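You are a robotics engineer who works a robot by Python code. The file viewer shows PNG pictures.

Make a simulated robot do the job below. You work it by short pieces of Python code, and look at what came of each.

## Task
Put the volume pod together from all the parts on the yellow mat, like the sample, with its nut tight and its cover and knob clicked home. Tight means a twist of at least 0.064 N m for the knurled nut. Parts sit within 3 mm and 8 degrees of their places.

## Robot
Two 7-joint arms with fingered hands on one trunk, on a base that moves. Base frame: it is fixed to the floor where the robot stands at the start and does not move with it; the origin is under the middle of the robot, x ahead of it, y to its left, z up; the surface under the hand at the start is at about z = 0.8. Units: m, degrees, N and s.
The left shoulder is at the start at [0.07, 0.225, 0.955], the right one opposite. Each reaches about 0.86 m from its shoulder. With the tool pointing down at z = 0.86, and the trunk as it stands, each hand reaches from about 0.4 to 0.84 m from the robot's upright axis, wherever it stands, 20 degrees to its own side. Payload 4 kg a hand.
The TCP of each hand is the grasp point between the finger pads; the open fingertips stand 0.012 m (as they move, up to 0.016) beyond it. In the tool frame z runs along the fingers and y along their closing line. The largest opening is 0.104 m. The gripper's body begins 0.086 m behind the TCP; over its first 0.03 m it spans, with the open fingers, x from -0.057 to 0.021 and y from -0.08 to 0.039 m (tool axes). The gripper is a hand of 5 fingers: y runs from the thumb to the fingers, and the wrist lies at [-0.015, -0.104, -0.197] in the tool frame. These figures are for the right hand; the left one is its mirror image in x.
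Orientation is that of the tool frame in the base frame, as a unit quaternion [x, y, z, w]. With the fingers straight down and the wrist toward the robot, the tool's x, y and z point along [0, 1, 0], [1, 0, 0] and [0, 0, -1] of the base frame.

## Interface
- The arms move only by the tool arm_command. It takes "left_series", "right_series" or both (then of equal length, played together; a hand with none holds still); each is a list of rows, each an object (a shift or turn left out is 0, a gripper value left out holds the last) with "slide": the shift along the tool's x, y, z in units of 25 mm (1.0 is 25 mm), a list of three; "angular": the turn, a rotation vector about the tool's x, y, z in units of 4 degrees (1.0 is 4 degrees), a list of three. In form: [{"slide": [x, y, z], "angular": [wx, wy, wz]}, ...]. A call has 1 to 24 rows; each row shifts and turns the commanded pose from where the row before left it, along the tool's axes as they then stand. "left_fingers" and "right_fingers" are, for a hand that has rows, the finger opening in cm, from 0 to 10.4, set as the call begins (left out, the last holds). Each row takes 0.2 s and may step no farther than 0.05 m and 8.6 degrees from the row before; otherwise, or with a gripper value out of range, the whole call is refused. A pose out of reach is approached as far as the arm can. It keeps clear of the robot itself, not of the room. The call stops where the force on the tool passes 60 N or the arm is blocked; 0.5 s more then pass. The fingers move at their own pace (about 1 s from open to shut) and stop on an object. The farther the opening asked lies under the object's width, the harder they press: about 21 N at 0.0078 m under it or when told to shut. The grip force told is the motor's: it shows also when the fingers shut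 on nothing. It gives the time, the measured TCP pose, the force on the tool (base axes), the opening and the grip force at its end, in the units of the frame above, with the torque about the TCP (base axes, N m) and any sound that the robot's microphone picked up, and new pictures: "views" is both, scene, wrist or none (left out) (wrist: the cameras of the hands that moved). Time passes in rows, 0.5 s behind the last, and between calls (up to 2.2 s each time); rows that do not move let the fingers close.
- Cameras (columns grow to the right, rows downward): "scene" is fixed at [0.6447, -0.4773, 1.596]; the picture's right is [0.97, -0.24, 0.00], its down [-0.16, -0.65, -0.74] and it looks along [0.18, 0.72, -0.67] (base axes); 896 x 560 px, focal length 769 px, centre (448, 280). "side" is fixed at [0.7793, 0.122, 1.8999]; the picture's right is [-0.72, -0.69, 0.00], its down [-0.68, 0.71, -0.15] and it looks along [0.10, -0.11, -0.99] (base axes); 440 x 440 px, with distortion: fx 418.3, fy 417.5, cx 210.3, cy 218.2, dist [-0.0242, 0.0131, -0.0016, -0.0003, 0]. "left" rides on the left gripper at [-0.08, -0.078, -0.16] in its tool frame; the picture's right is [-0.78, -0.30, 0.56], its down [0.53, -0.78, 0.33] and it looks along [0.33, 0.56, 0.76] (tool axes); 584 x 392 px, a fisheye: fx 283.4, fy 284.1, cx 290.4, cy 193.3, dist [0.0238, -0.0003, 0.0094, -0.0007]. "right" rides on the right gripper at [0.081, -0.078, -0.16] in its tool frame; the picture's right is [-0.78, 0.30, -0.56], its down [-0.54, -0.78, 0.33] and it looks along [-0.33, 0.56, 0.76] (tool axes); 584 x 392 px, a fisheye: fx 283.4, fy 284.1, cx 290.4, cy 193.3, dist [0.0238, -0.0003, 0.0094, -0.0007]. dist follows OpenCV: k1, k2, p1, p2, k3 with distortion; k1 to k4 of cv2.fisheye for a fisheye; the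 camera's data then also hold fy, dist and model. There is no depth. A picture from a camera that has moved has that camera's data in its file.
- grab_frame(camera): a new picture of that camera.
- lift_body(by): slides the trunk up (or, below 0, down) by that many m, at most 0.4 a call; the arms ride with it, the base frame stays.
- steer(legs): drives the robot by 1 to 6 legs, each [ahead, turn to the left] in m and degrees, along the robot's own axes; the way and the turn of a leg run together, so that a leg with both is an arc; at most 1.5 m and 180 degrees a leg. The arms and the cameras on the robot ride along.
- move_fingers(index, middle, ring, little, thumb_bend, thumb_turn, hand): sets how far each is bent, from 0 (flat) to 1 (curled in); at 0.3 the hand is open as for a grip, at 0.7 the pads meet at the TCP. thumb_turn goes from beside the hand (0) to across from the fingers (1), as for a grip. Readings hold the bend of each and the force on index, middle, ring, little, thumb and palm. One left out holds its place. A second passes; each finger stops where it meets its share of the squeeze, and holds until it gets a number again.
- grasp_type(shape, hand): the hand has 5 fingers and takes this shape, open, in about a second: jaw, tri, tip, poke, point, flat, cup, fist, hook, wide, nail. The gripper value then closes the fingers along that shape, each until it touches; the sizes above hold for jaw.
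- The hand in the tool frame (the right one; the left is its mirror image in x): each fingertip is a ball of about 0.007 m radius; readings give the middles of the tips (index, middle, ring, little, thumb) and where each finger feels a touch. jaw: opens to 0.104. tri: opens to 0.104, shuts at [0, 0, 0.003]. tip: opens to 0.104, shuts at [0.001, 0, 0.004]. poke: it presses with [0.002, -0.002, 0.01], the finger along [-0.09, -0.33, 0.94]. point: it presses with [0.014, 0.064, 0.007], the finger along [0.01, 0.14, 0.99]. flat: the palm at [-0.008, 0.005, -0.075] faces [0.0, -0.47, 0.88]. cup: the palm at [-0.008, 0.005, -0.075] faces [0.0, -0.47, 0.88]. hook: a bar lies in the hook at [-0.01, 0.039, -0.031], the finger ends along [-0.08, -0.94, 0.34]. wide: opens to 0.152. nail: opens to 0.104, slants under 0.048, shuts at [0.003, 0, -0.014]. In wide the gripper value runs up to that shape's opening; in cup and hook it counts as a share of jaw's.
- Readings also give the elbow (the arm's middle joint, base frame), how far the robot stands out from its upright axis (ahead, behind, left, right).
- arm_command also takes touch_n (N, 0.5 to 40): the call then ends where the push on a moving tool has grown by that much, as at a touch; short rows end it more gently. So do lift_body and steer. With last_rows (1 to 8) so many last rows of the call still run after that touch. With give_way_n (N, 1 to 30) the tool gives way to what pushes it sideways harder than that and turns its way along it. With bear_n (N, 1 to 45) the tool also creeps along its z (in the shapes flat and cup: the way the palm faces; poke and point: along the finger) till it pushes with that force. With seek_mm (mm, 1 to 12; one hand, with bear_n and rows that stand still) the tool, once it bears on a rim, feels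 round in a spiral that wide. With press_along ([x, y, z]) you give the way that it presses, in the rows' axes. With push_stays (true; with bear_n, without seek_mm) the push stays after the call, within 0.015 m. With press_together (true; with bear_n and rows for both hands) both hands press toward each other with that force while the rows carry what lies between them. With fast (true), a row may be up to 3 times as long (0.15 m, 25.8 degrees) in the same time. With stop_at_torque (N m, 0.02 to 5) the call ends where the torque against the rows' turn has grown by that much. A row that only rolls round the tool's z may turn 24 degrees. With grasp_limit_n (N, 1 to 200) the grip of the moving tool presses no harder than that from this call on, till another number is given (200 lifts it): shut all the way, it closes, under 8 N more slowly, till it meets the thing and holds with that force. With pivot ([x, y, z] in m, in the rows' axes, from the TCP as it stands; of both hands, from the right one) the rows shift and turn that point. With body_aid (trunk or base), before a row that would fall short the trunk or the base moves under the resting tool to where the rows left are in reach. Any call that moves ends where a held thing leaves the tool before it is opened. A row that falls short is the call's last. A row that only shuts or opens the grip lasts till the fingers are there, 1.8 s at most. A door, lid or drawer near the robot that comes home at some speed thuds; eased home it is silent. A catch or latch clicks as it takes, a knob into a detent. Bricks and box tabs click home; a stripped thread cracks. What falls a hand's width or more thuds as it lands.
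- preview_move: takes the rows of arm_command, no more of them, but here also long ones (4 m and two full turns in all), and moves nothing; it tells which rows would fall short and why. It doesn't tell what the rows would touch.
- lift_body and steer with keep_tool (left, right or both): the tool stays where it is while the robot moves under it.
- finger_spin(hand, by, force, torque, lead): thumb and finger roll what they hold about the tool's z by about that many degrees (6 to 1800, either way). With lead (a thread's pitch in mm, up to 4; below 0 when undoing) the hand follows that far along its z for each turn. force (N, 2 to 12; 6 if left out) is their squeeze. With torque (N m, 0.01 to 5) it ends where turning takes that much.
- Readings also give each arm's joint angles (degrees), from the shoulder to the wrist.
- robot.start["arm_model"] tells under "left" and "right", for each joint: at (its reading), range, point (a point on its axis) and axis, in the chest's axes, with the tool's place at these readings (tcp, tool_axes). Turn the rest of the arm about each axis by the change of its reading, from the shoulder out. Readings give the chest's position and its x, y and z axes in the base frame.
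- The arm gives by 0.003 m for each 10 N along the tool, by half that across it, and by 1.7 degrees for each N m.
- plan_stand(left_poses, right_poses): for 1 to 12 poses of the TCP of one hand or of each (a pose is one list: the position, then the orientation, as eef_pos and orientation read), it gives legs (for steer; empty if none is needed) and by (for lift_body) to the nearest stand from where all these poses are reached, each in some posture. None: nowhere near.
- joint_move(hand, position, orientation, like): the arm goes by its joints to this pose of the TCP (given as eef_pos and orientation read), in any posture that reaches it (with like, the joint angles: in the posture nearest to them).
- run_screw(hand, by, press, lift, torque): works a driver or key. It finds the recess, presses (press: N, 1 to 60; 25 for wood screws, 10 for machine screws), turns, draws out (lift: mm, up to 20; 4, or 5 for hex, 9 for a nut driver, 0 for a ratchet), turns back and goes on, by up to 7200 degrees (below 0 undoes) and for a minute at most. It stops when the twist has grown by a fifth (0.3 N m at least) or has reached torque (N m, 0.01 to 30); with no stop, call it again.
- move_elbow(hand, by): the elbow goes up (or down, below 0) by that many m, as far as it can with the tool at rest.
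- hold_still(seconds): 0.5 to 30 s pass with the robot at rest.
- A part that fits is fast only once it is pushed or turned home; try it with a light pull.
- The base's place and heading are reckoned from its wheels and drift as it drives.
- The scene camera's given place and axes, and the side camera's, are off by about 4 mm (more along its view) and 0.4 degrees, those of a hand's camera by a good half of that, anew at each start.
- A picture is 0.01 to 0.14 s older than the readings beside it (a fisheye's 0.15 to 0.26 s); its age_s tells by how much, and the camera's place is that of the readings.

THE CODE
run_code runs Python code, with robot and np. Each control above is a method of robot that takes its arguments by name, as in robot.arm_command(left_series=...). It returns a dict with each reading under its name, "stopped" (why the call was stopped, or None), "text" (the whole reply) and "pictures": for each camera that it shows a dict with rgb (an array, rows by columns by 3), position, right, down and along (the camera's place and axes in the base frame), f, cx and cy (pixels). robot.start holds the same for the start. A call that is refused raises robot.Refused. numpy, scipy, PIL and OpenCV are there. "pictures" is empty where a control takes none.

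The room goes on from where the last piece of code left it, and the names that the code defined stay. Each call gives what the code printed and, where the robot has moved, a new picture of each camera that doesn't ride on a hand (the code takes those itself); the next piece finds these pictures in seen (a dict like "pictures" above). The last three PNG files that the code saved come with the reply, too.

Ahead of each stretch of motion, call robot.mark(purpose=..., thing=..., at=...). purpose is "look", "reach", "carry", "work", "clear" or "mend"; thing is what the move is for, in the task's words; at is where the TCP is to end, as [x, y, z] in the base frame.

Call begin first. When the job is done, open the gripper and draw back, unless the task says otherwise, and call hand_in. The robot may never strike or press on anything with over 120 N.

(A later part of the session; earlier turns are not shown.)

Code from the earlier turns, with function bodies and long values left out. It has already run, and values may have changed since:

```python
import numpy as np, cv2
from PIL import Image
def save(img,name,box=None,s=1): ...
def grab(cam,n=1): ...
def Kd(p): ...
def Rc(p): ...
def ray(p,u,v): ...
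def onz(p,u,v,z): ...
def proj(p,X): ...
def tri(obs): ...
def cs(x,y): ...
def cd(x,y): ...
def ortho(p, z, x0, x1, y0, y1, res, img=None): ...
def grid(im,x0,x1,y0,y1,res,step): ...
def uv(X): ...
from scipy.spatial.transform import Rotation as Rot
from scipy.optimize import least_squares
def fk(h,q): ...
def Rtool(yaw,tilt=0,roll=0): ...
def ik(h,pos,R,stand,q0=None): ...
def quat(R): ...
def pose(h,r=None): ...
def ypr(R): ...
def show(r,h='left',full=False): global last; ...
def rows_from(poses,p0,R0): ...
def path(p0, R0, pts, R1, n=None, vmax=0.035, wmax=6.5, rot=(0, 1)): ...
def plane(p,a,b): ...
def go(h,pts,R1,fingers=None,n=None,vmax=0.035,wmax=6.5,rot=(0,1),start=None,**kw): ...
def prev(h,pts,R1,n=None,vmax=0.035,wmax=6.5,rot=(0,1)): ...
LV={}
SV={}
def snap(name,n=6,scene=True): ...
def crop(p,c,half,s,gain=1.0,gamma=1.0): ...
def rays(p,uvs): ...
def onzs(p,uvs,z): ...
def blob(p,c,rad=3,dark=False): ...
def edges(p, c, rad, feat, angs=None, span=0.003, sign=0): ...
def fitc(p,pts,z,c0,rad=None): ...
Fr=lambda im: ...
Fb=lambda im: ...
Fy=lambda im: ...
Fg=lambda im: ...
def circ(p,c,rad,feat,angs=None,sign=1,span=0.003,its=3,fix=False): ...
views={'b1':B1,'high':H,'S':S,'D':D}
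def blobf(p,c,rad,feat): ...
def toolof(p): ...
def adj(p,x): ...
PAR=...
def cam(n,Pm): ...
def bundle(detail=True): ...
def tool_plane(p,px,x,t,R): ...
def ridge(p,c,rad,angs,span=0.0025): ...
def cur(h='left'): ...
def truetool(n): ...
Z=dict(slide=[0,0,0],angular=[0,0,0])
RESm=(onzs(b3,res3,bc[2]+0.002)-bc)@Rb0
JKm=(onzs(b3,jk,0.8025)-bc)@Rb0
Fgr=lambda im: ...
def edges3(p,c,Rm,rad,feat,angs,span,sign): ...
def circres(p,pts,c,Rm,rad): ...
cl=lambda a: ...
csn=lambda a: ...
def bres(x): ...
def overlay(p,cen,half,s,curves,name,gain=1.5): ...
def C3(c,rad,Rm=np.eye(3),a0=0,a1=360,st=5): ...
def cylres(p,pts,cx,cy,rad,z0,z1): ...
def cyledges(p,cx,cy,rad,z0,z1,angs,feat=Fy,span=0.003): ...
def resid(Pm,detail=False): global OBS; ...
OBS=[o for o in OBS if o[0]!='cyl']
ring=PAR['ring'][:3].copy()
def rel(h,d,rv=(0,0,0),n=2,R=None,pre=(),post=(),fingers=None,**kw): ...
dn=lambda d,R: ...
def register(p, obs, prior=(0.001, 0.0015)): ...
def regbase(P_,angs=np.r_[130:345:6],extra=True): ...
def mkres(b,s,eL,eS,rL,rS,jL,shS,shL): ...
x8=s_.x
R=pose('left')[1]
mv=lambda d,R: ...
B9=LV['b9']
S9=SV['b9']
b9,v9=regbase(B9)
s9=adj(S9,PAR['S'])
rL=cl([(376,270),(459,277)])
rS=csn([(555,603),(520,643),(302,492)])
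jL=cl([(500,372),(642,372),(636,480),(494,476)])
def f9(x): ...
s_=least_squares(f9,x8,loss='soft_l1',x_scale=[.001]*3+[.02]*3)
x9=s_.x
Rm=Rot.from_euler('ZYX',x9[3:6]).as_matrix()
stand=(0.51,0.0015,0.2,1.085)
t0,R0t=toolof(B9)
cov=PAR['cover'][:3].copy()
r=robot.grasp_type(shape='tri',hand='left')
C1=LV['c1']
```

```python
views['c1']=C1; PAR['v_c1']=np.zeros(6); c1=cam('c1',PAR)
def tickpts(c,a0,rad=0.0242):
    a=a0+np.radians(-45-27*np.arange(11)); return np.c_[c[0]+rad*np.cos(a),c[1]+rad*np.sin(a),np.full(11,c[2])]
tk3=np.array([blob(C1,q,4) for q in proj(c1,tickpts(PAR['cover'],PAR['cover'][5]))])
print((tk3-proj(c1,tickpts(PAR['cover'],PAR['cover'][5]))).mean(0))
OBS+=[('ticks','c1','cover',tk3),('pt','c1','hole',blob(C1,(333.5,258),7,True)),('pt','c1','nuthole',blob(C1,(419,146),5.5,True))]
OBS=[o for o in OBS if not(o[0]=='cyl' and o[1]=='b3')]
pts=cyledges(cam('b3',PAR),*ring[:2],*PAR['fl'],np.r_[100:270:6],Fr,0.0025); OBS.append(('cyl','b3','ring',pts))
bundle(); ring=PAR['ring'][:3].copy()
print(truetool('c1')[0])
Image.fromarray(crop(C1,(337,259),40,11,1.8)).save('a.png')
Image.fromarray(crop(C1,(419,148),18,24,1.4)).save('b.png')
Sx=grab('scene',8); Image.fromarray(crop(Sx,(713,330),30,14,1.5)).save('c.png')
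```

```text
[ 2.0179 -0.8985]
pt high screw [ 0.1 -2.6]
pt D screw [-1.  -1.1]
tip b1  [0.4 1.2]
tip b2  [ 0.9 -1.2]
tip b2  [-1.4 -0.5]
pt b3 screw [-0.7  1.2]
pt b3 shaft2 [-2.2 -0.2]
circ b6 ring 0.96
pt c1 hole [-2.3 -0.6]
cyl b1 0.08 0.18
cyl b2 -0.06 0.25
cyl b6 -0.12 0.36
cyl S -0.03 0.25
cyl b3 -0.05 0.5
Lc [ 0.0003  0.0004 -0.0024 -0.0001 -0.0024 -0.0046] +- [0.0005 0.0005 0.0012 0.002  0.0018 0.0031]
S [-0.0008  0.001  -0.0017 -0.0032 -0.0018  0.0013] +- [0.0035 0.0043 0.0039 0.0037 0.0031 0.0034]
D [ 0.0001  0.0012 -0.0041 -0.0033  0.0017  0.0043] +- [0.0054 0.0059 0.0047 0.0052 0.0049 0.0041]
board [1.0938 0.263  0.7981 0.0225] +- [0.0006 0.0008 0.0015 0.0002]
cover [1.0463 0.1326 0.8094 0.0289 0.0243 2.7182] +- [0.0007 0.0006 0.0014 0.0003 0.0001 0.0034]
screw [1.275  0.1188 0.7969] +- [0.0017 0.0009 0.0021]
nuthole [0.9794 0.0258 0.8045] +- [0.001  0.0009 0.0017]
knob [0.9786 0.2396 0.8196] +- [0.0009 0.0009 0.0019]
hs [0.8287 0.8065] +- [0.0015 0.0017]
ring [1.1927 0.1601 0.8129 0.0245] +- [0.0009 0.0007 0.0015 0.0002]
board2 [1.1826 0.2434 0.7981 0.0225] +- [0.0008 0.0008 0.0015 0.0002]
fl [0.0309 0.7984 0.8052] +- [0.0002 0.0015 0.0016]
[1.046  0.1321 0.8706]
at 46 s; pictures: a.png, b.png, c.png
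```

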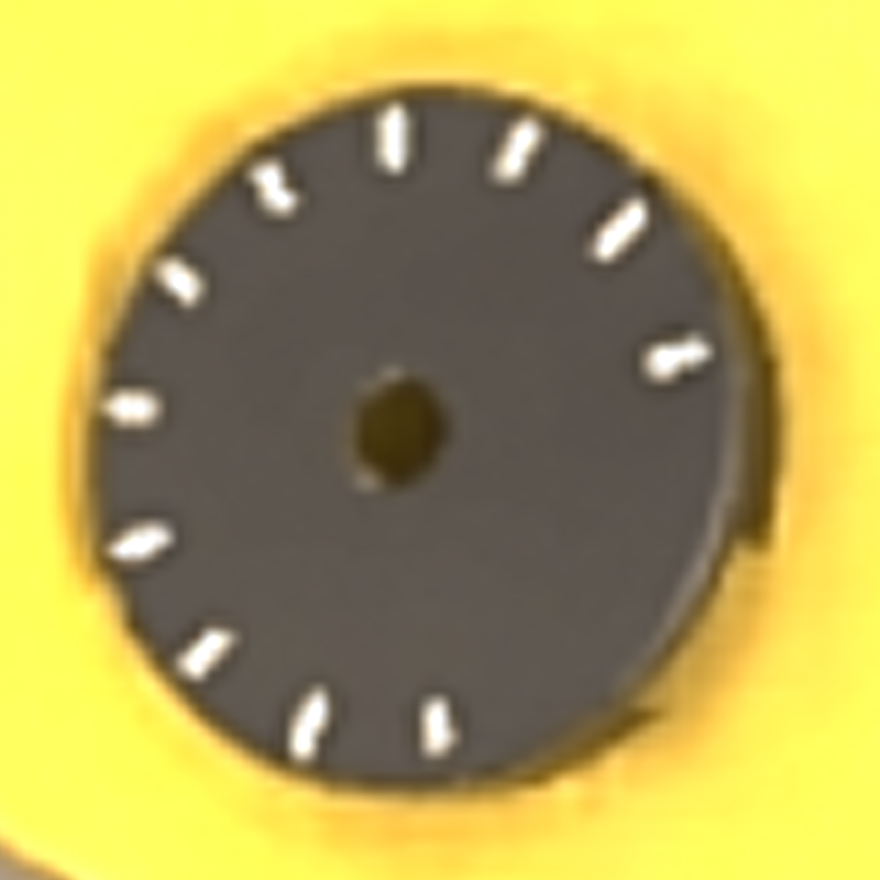

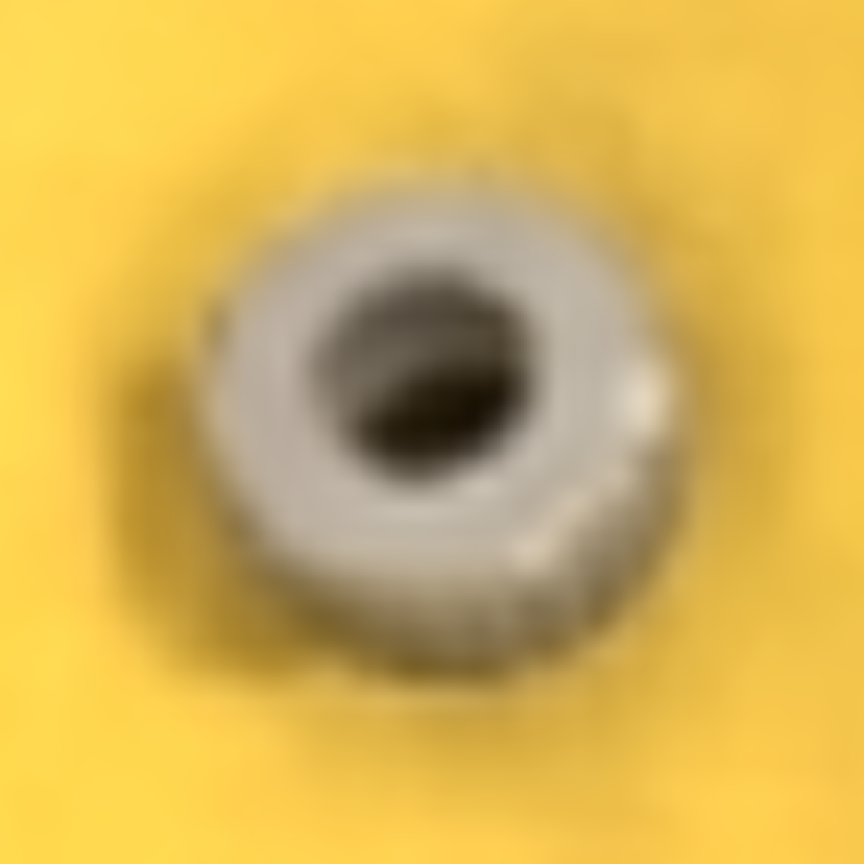

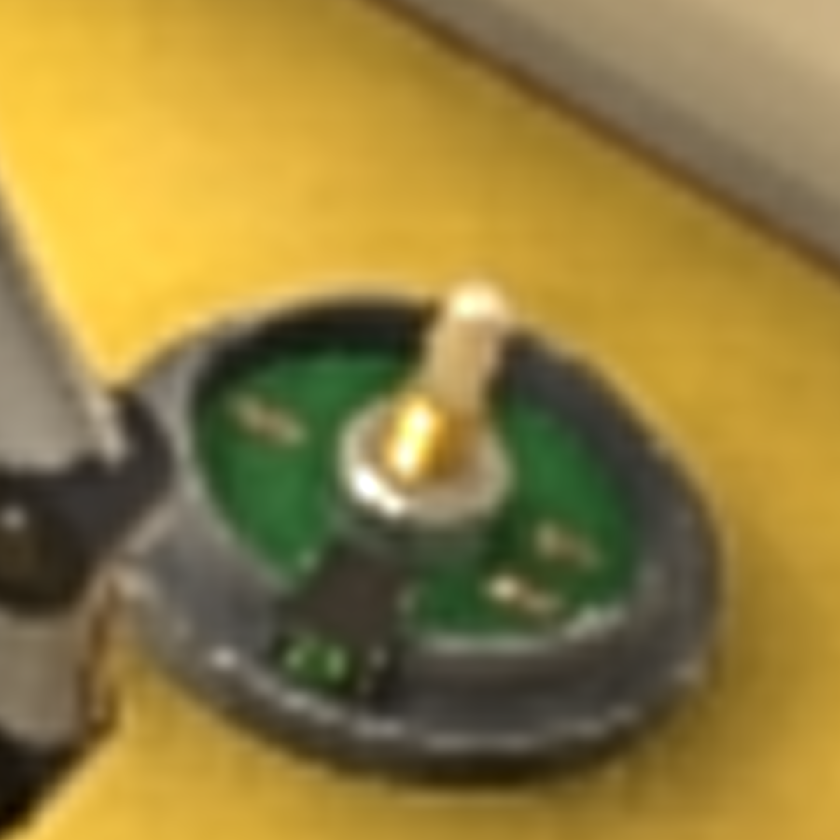

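```python
t0,R0t=truetool('c1'); cov=PAR['cover'][:3].copy(); Rg=Rtool(-55)
tgt=np.r_[cov[:2],0.8105]-Rg@np.array([0.001,0,0])
robot.mark(purpose='reach',thing='cover',at=tgt.tolist())
r=go('left',[tgt+[0,0,0.03],tgt],Rg,start=(t0,R0t),fingers=7.2,n=7)
print(r['left_fingertips'])
snap('c2',8); C2=LV['c2']; t,R=toolof(C2); print(t,ypr(R),tgt)
def coverfit(p,c0,a0,idx=range(11),free=False,rad=4.5):
    idx=list(idx); c0=np.array(c0[:3],float)
    x=np.r_[c0,a0,0,0]
    def model(x):
        a=np.radians(-45-27*np.arange(11)); Rm=Rot.from_euler('ZYX',x[3:6]).as_matrix()
        return x[:3]+np.c_[0.02425*np.cos(a),0.02425*np.sin(a),0*a]@Rm.T
    q=np.array([blob(p,u,rad) for u in proj(p,model(x)[idx])])
    f=lambda x:np.r_[(proj(p,model(x)[idx])-q).ravel()/0.25,x[4:6]/(0.2 if free else 0.001)]
    s=least_squares(f,x,loss='soft_l1',x_scale=[.001]*3+[.02]*3)
    return s.x,np.round(f(s.x)[:-2].reshape(-1,2),1),np.sqrt(np.diag(np.linalg.inv(s.jac.T@s.jac))),q
c2=adj(C2,PAR['Lc']); xc,e,sd,q=coverfit(c2,cov,PAR['cover'][5]); print(xc,np.degrees(xc[3]),sd,'in tool',R.T@(xc[:3]-t)); print(e.T)
Image.fromarray(crop(C2,(300,250),75,6,1.5)).save('a.png')
Image.fromarray(crop(SV['c2'],(625,360),45,10,1.4)).save('b.png')
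```

```text
t 48.4 stop None | pos [1.0463 0.1299 0.8121] ypr [-54.83  -0.07  -0.22] F [0.0, -0.4, -0.2] M [0.0, -0.02, -0.04] w 0.0743 grip 0.1 [0.0, 0.0, 0.0, 0.0, 0.0, 0.0]
   ["left joints allow a turn about the tool's z of: [170.0, -160.0]"]
[[-0.0078, 0.0429, 0.0041], [0.0089, 0.0437, 0.004], [0.0251, -0.0076, -0.0558], [0.0355, -0.0083, -0.0607], [0.0004, -0.0438, 0.0036]]
[1.0464 0.1299 0.811 ] [-55.     0.08  -0.22] [1.0455 0.132  0.8105]
[ 1.0458  0.1314  0.8127  2.7165 -0.0002 -0.0001] 155.64437835741526 [0.0007 0.0003 0.0012 0.0056 0.001  0.001 ] in tool [ 0.0003 -0.0016 -0.0017]
[[ -1.3  15.5  28.3  13.7  -3.2  -3.2  -1.9  -1.    0.2   0.3   0.9]
 [  4.8  -1.4 -36.  -47.1   2.    0.5  -0.3  -0.2  -0.9   0.8   2.2]]
at 48 s; pictures: scene, side, a.png, b.png
```

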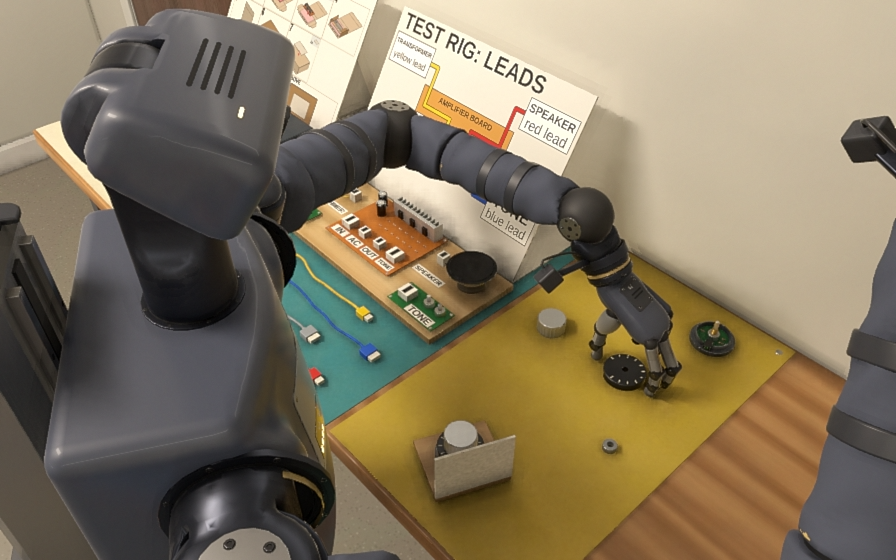

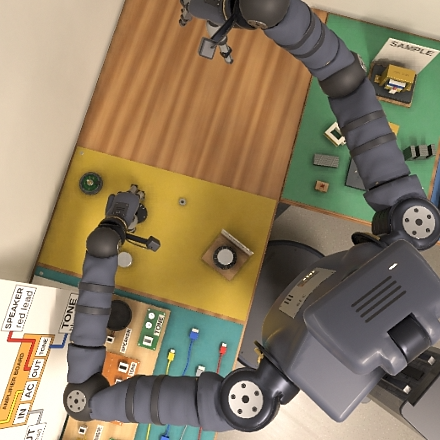

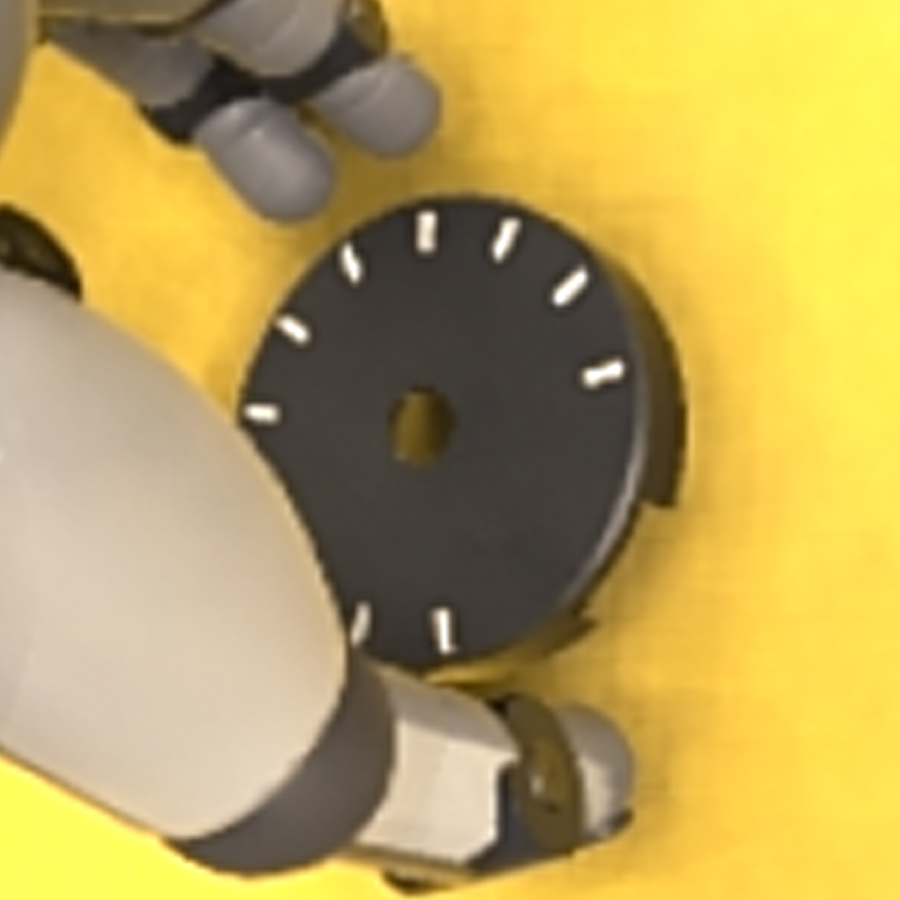

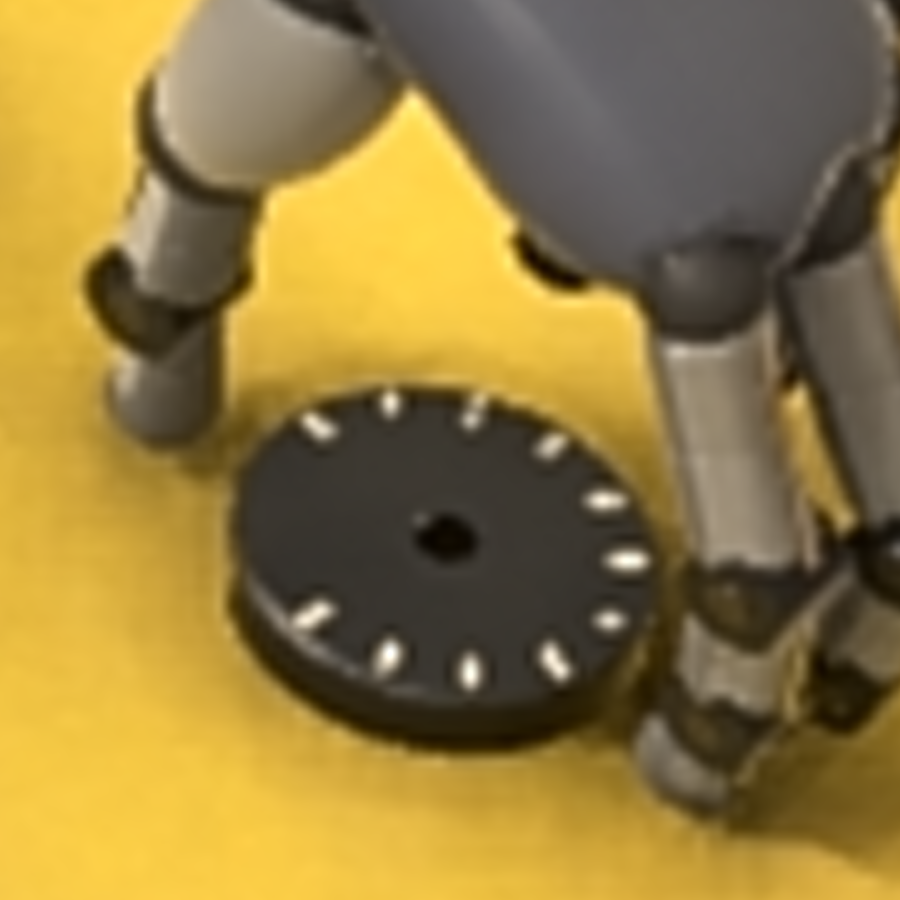

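```python
VIS=[0,4,5,6,7,8,9,10]
xc,e,sd,q=coverfit(c2,cov,PAR['cover'][5],VIS); ct=R.T@(xc[:3]-t); print(xc,np.degrees(xc[3]),sd,'in tool',ct); print(e.T)
Xf=onzs(c2,q,cov[2]); print(R.T@(fitc(c2,q,cov[2],cov[:2])[0]-t))
r=robot.arm_command(left_series=[dict(slide=[0,-0.0013/0.025,0]),Z,Z],left_fingers=0,grasp_limit_n=15); show(r); print(r['left_fingertips'])
snap('c3',8); C3v=LV['c3']; t,R=toolof(C3v); c3=adj(C3v,PAR['Lc'])
xc,e,sd,q=coverfit(c3,xc,xc[3],[0,5,6,7,8,9,10],True); print(t,xc,np.degrees(xc[3:]),sd,'in tool',R.T@(xc[:3]-t)); print(e.T)
Image.fromarray(crop(C3v,(300,250),75,6,1.5)).save('a.png')
Image.fromarray(crop(SV['c3'],(625,360),45,10,1.4)).save('b.png')
```

```text
[ 1.0478  0.1307  0.8094  2.7186 -0.     -0.    ] 155.76522303156742 [0.0004 0.0001 0.0005 0.0032 0.001  0.001 ] in tool [0.0016 0.0002 0.0015]
[[ 0.2  0.1 -0.4  0.1  0.1  0.4 -0.3 -0.2]
 [-0.2  0.4 -0.1 -0.2  0.2 -0.7  0.2  0.3]]
[0.0016 0.0002 0.0016]
t 49.5 stop None | pos [1.0455 0.1323 0.8126] ypr [-54.83   0.04  -0.25] F [1.3, -0.4, 0.5] M [-0.04, -0.01, 0.03] w 0.0543 grip 2.9 [0.8, 1.3, 0.1, 0.1, 1.4, 0.0]
   ["left joints allow a turn about the tool's z of: [170.0, -160.0]"]
[[-0.009, 0.0303, 0.0047], [0.0094, 0.0309, 0.0041], [0.0251, -0.0076, -0.0558], [0.0355, -0.0083, -0.0607], [0.0002, -0.0382, 0.0033]]
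[1.0458 0.1317 0.8104] [ 1.0257  0.1356  0.8397  2.8935 -0.236  -0.1921] [165.7845 -13.5243 -11.0074] [0.0005 0.0001 0.0008 0.0057 0.0082 0.012 ] in tool [-0.0144 -0.0148 -0.0292]
[[  0.5  -4.8  -0.2   5.1   9.8  -0.3 -10.3]
 [ -0.3  12.3   0.2 -15.4 -31.4  12.1   0.2]]
at 49 s; pictures: scene, side, a.png, b.png
```

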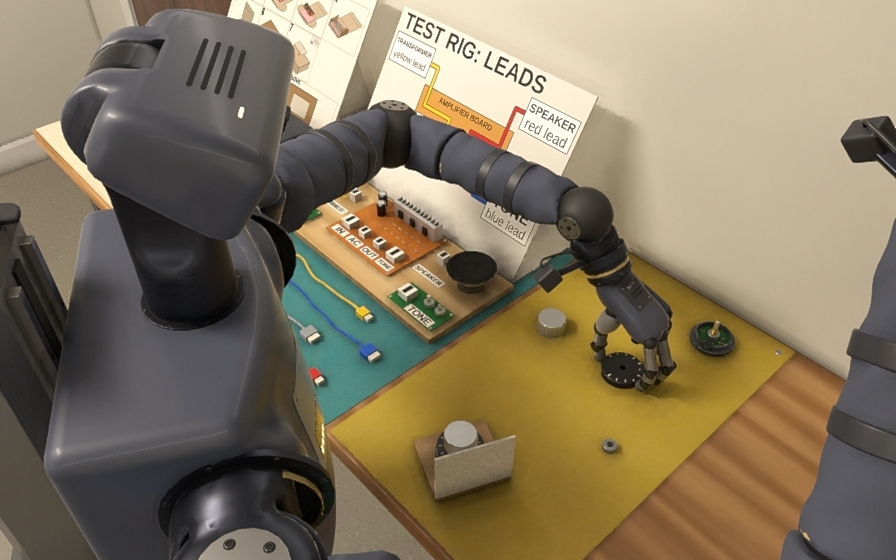

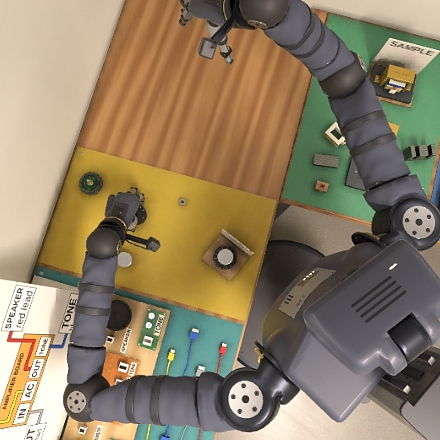

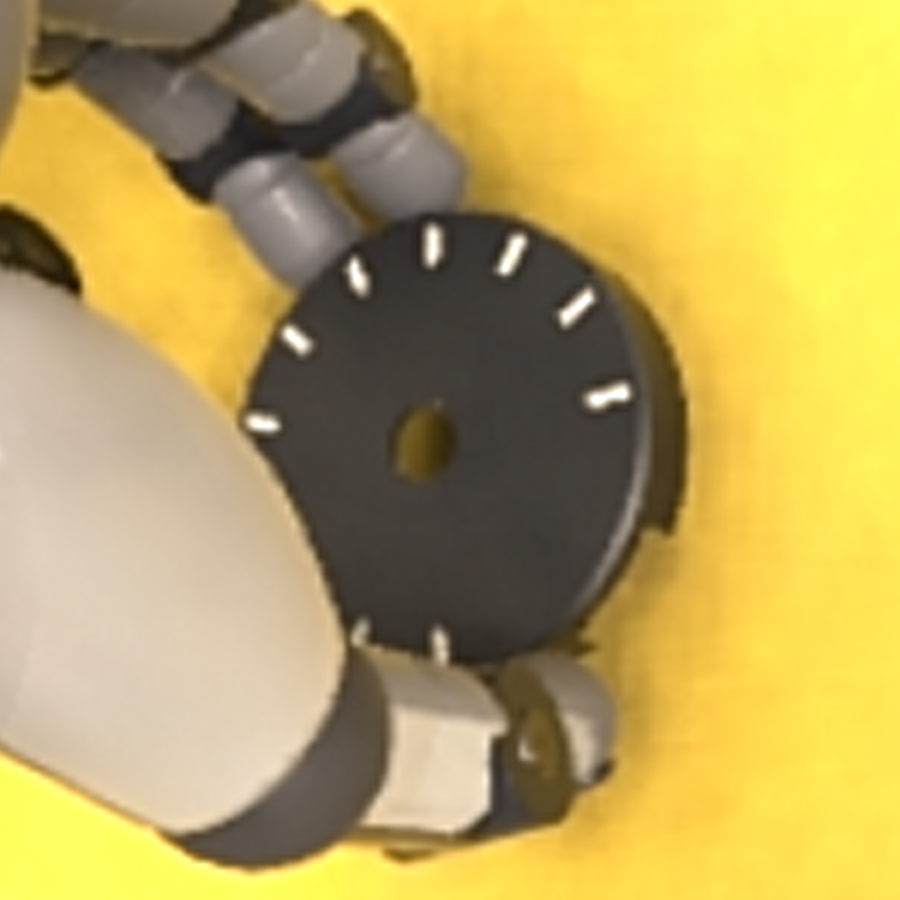

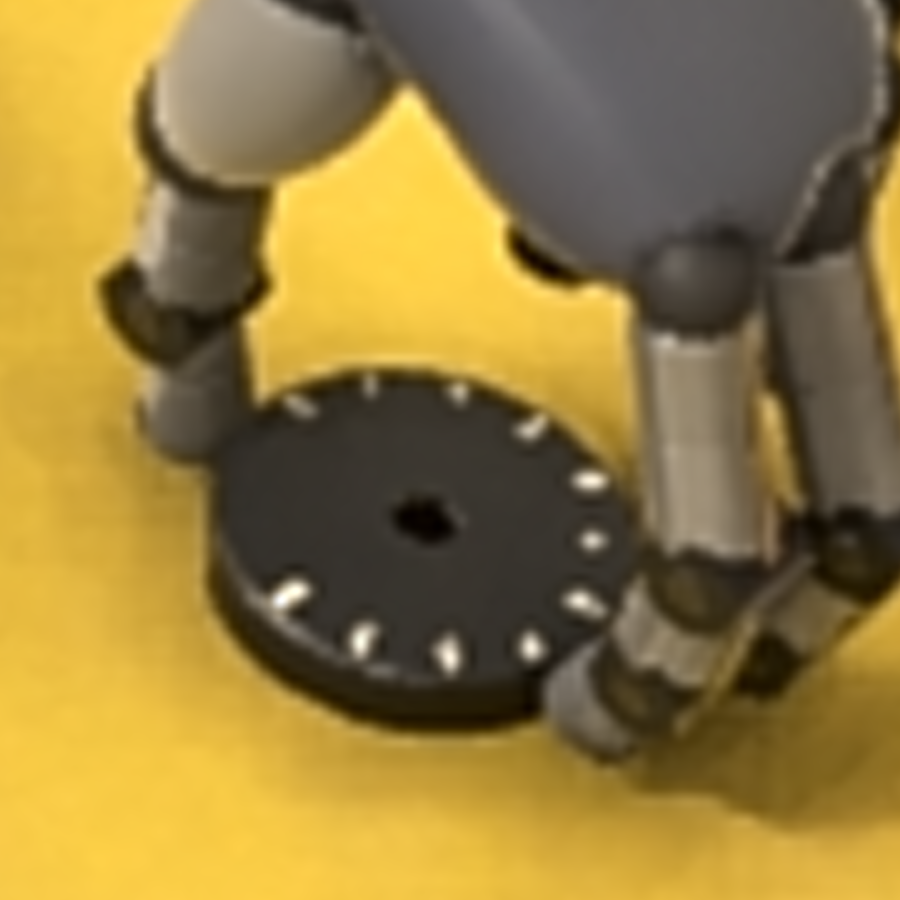

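```python
r=robot.hold_still(seconds=0.6); show(r); print(r['left_fingertips'])
snap('c3',8); C3v=LV['c3']; t,R=toolof(C3v); c3=adj(C3v,PAR['Lc'])
x0=np.r_[t+R@np.array([0.0005,-0.003,0.0015]),np.radians(154)]
xc,e,sd,q=coverfit(c3,x0,x0[3],[4,5,6,7,8,9,10],True); print(t,xc,np.degrees(xc[3:]),sd,'in tool',R.T@(xc[:3]-t)); print(e.T)
overlay(c3,(300,250),75,6,[(tickpts(xc,xc[3]),(255,0,0))],'a.png')
```

```text
t 50.1 stop None | pos [1.0454 0.1325 0.8123] ypr [-54.83  -0.07  -0.22] F [-0.5, -0.2, 0.3] M [0.02, 0.02, -0.01] w 0.0484 grip 15.6 [5.8, 6.6, 0.1, 0.0, 12.4, 0.1]
[[-0.0086, 0.0282, 0.0032], [0.0089, 0.0301, 0.0029], [0.0253, -0.0066, -0.0594], [0.036, -0.008, -0.0637], [0.0001, -0.0361, 0.0025]]
[1.0459 0.1319 0.8101] [ 1.0452  0.1357  0.8126  2.7303 -0.0446 -0.0241] [156.4339  -2.5525  -1.3783] [0.0013 0.0003 0.0021 0.0062 0.0194 0.0191] in tool [ 0.0017 -0.0035 -0.0025]
[[ 1.  -2.3 -0.2  0.4  0.1  0.4 -0.5]
 [-0.2  0.2  0.7 -3.   1.1 -0.6  0.2]]
at 50 s; pictures: scene, side, a.png
```

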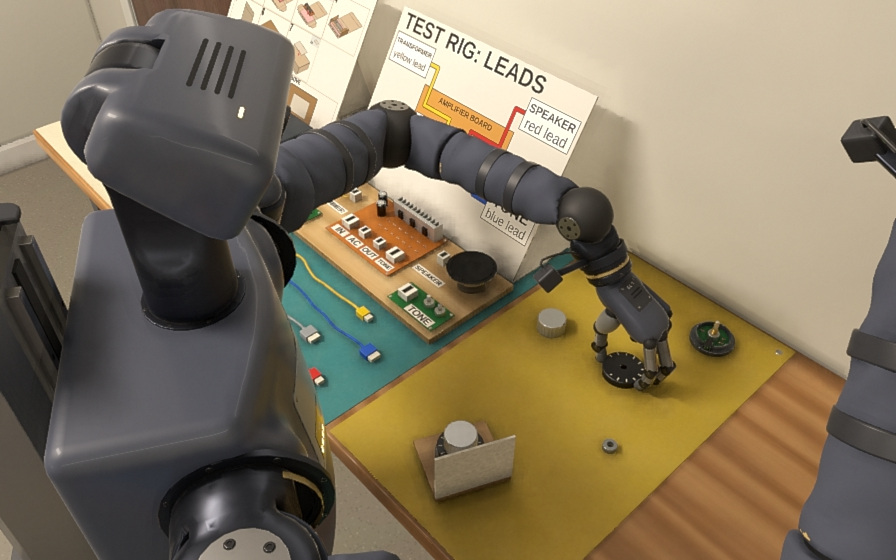

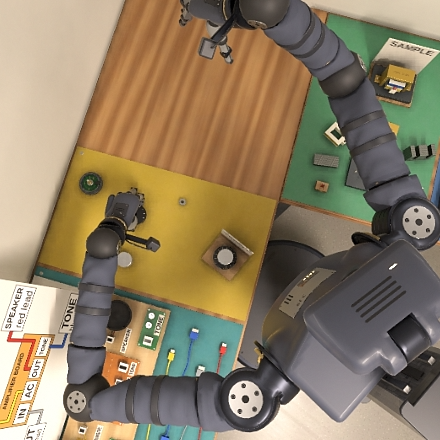

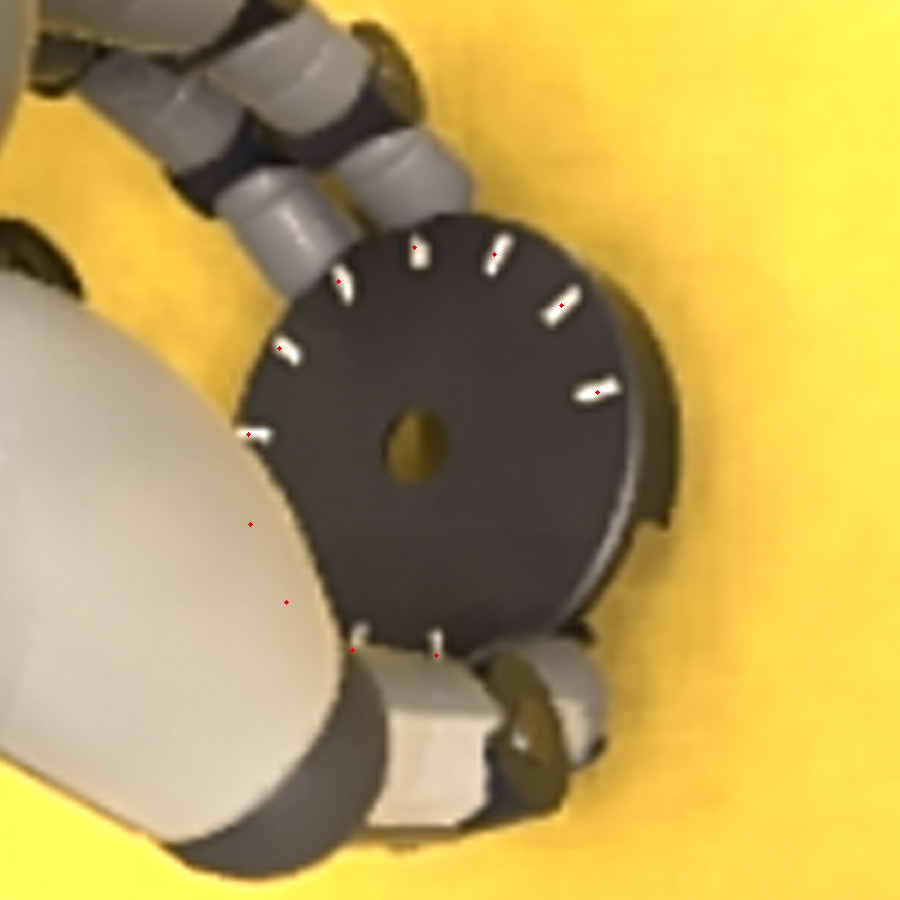

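```python
SB=grab('scene',16)
t0,R0t=toolof(C3v); cit=np.array([0.0012,-0.003,0.0005]); Rp=Rtool(10.5)
tgt=np.r_[ring[:2],0.857]-Rp@cit
robot.mark(purpose='carry',thing='cover onto the base',at=tgt.tolist())
r=go('left',[t0+[0,0,0.06],(t0+tgt)/2+[0,0,0.055],tgt+[-0.005,0,0.03],tgt],Rp,start=(t0,R0t),n=16,rot=(0.1,0.92))
print(r['left_fingertips'])
snap('c4',12); C4=LV['c4']; t,R=toolof(C4); print(t,ypr(R),tgt)
save(C4['rgb'],'c.png',None,2)
Image.fromarray(crop(C4,(320,255),70,6.5,1.6)).save('a.png')
Image.fromarray(crop(SV['c4'],(715,320),42,10,1.6)).save('b.png')
```

```text
t 53.6 stop None | pos [1.1953 0.1596 0.8594] ypr [10.71 -0.07  0.09] F [0.4, 0.0, -0.7] M [-0.05, 0.0, 0.0] w 0.0465 grip 15.2 [7.4, 7.7, 0.0, 0.1, 15.1, 0.0]
   ["left joints allow a turn about the tool's z of: [100.0, -80.0]"]
[[-0.009, 0.027, 0.0039], [0.0092, 0.0287, 0.0044], [0.0257, -0.004, -0.0658], [0.0372, -0.0048, -0.071], [-0.0006, -0.0357, 0.0036]]
[1.195  0.1604 0.8594] [10.51  0.08  0.26] [1.1959 0.1595 0.8575]
at 54 s; pictures: scene, side, c.png, a.png, b.png
```

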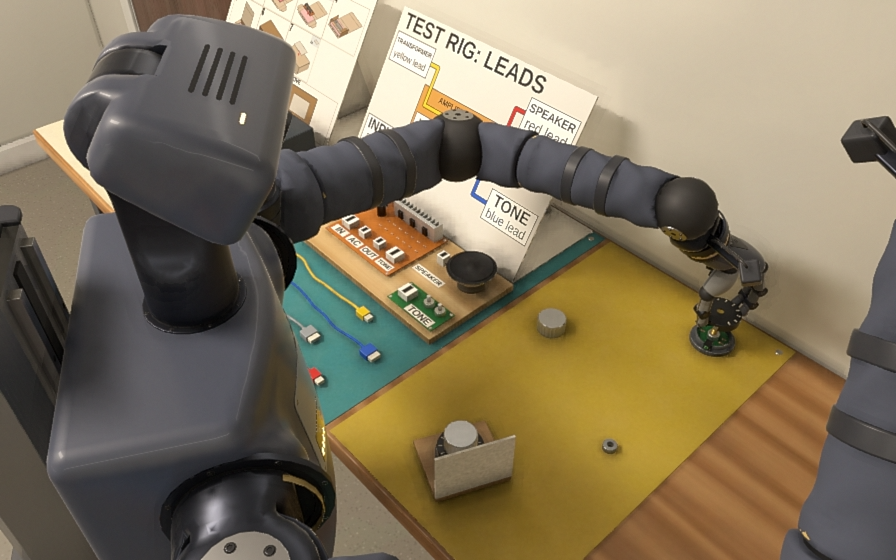

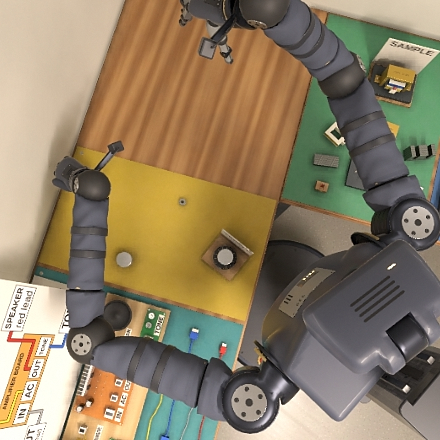

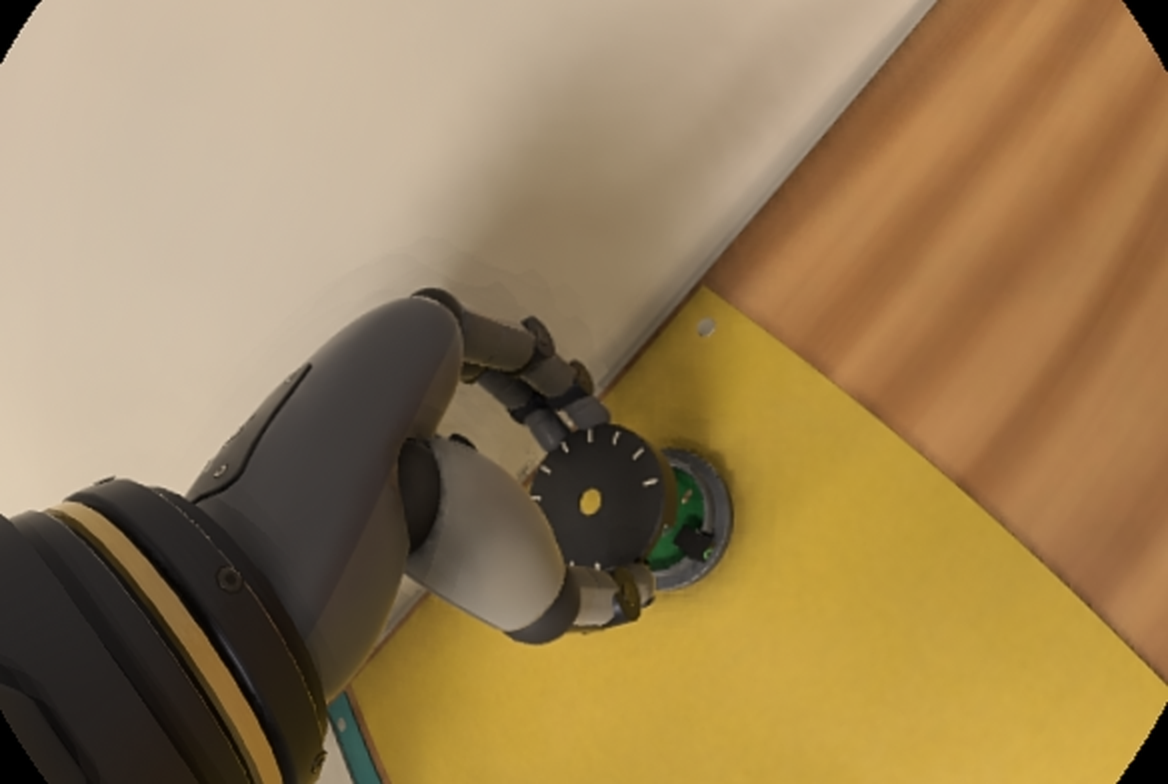

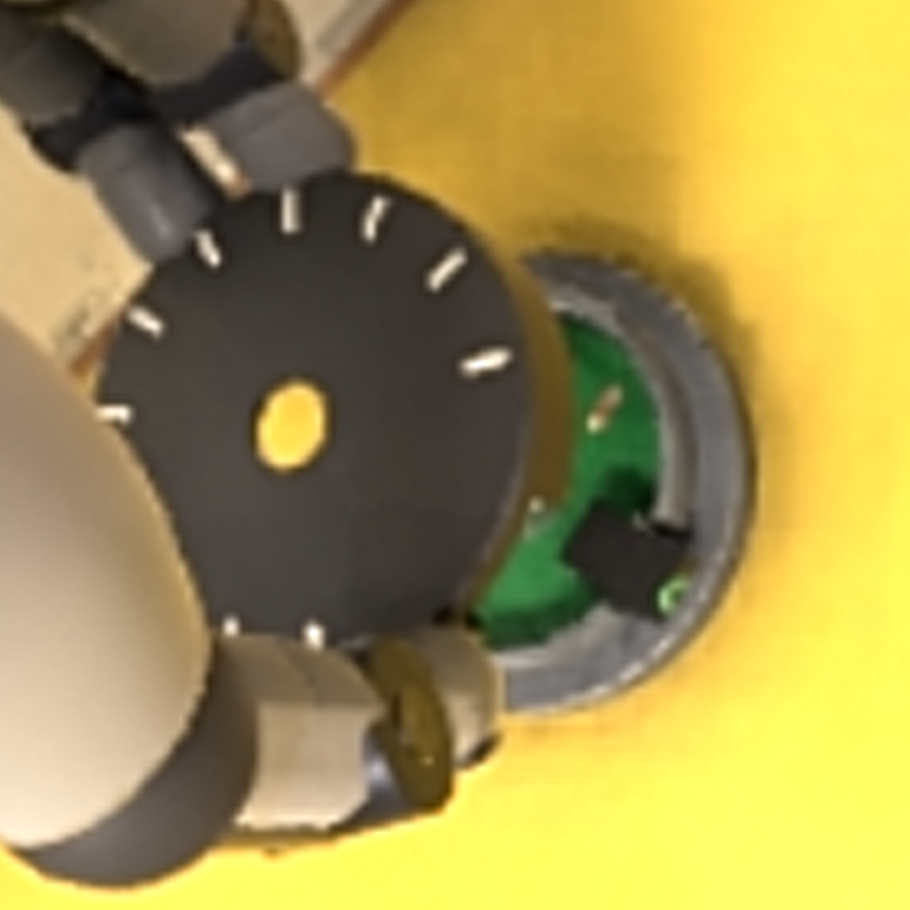

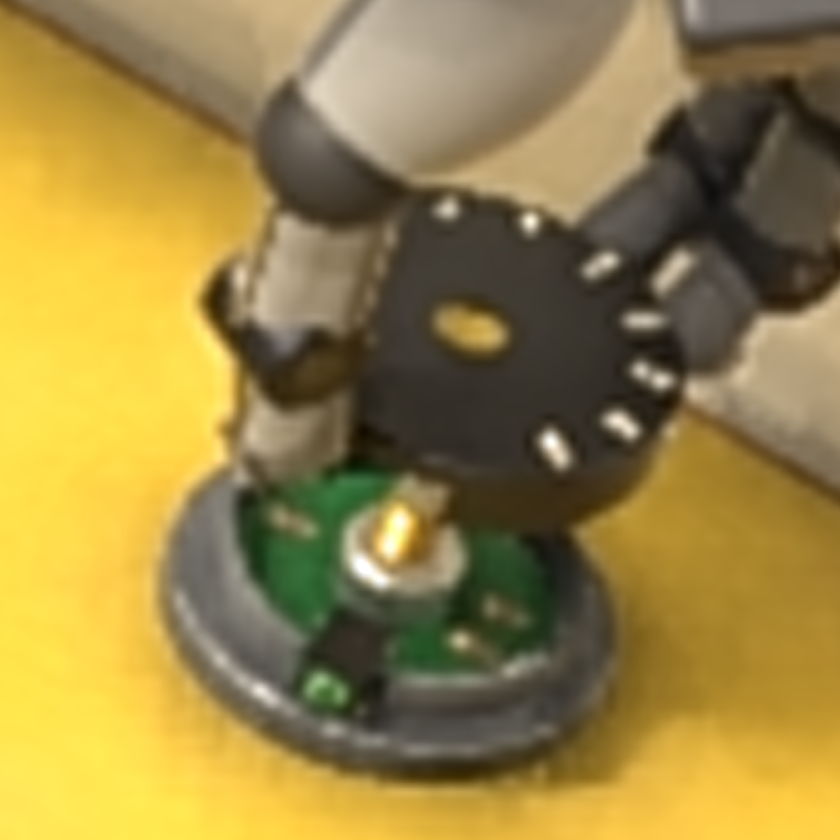

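```python
c4,v=regbase(C4,np.r_[205:360:5]); print(v)
S4=SV['c4']; s4=adj(S4,PAR['S'])
def cmodel(x):
    a=np.radians(-45-27*np.arange(11)); Rm=Rot.from_euler('ZYX',x[3:6]).as_matrix()
    return x[:3]+np.c_[0.02425*np.cos(a),0.02425*np.sin(a),0*a]@Rm.T,Rm
cl=lambda a:np.array(a,float)/6.5+[250,185]; csn=lambda a:np.array(a,float)/10+[673,278]
qL=np.array([blob(C4,u,4) for u in cl([(146,321),(208,248),(290,211),(376,218),(447,269),(486,362)])]); iL=[5,6,7,8,9,10]
qS=np.array([blob(S4,u,2.6) for u in csn([(447,209),(531,221),(601,265),(643,320),(653,377),(622,423),(555,449)])]); iS=[4,5,6,7,8,9,10]
hL=blob(C4,cl([292,425]),10); hS=blob(S4,csn([470,326]),5.5)
def f(x):
    M,Rm=cmodel(x); h=x[:3]-0.0008*Rm[:,2]
    return np.r_[(proj(c4,M[iL])-qL).ravel()/0.25,(proj(s4,M[iS])-qS).ravel()/0.5,(proj(c4,h)[0]-hL)/0.4,(proj(s4,h)[0]-hS)/0.4]
s_=least_squares(f,np.r_[ring[:2],0.858,np.radians(222),0,0],loss='soft_l1',x_scale=[.001]*3+[.02]*3); xc=s_.x
M,Rm=cmodel(xc); print(xc[:3],xc[:3]-ring,np.degrees(xc[3:]),Rm[:,2],np.round(f(xc),1)); print(np.sqrt(np.diag(np.linalg.inv(s_.jac.T@s_.jac))))
t,R=toolof(adj(c4,-PAR['Lc'])); print('in tool',R.T@(xc[:3]-t),R.T@Rm[:,2])
# where the board sits in the base (scene picture taken before)
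sb=adj(SB,PAR['S'])
cv=[(M,(255,0,0)),(C3(xc[:3],0.0288,Rm),(255,0,255)),(C3(xc[:3]-0.012*Rm[:,2],0.0288,Rm),(0,255,0)),(C3(ring,PAR['ring'][3],a0=-122.7,a1=208),(0,255,255))]
overlay(c4,(320,255),70,6.5,cv,'a.png'); overlay(s4,(715,320),42,10,cv,'b.png')
overlay(sb,(713,335),26,17,[(C3(ring,PAR['ring'][3],a0=-122.7,a1=208),(0,255,255)),(np.c_[np.tile(ring[:2],(2,1)),[0.8145,0.8365]],(255,0,0)),(C3(np.r_[ring[:2],0.8145],0.008),(255,0,255))],'c.png',1.3)
```

```text
[ 0.001   0.0001 -0.0007  0.0001 -0.0003  0.0003]
[1.1918 0.1623 0.8573] [-0.0009  0.0022  0.0444] [222.9607   0.6001  -0.7173] [ 0.0009 -0.0163  0.9999] [ 0.1 -0.2 -0.4 -0.3  0.4 -0.7  0.6 -0.1  0.2  0.3 -0.1 -0.6 -2.1 -0.4 -2.1  2.6 -1.7 -0.9 -1.  -1.1 -1.4 -0.8 -1.7 -0.9 -1.1 -0.2  0.7 -1.2 -2.4
 -1.3]
[0.0005 0.0006 0.0011 0.0052 0.0132 0.0192]
in tool [ 0.0035 -0.002   0.002 ] [-0.012  -0.001  -0.9999]
at 54 s; pictures: a.png, b.png, c.png
```

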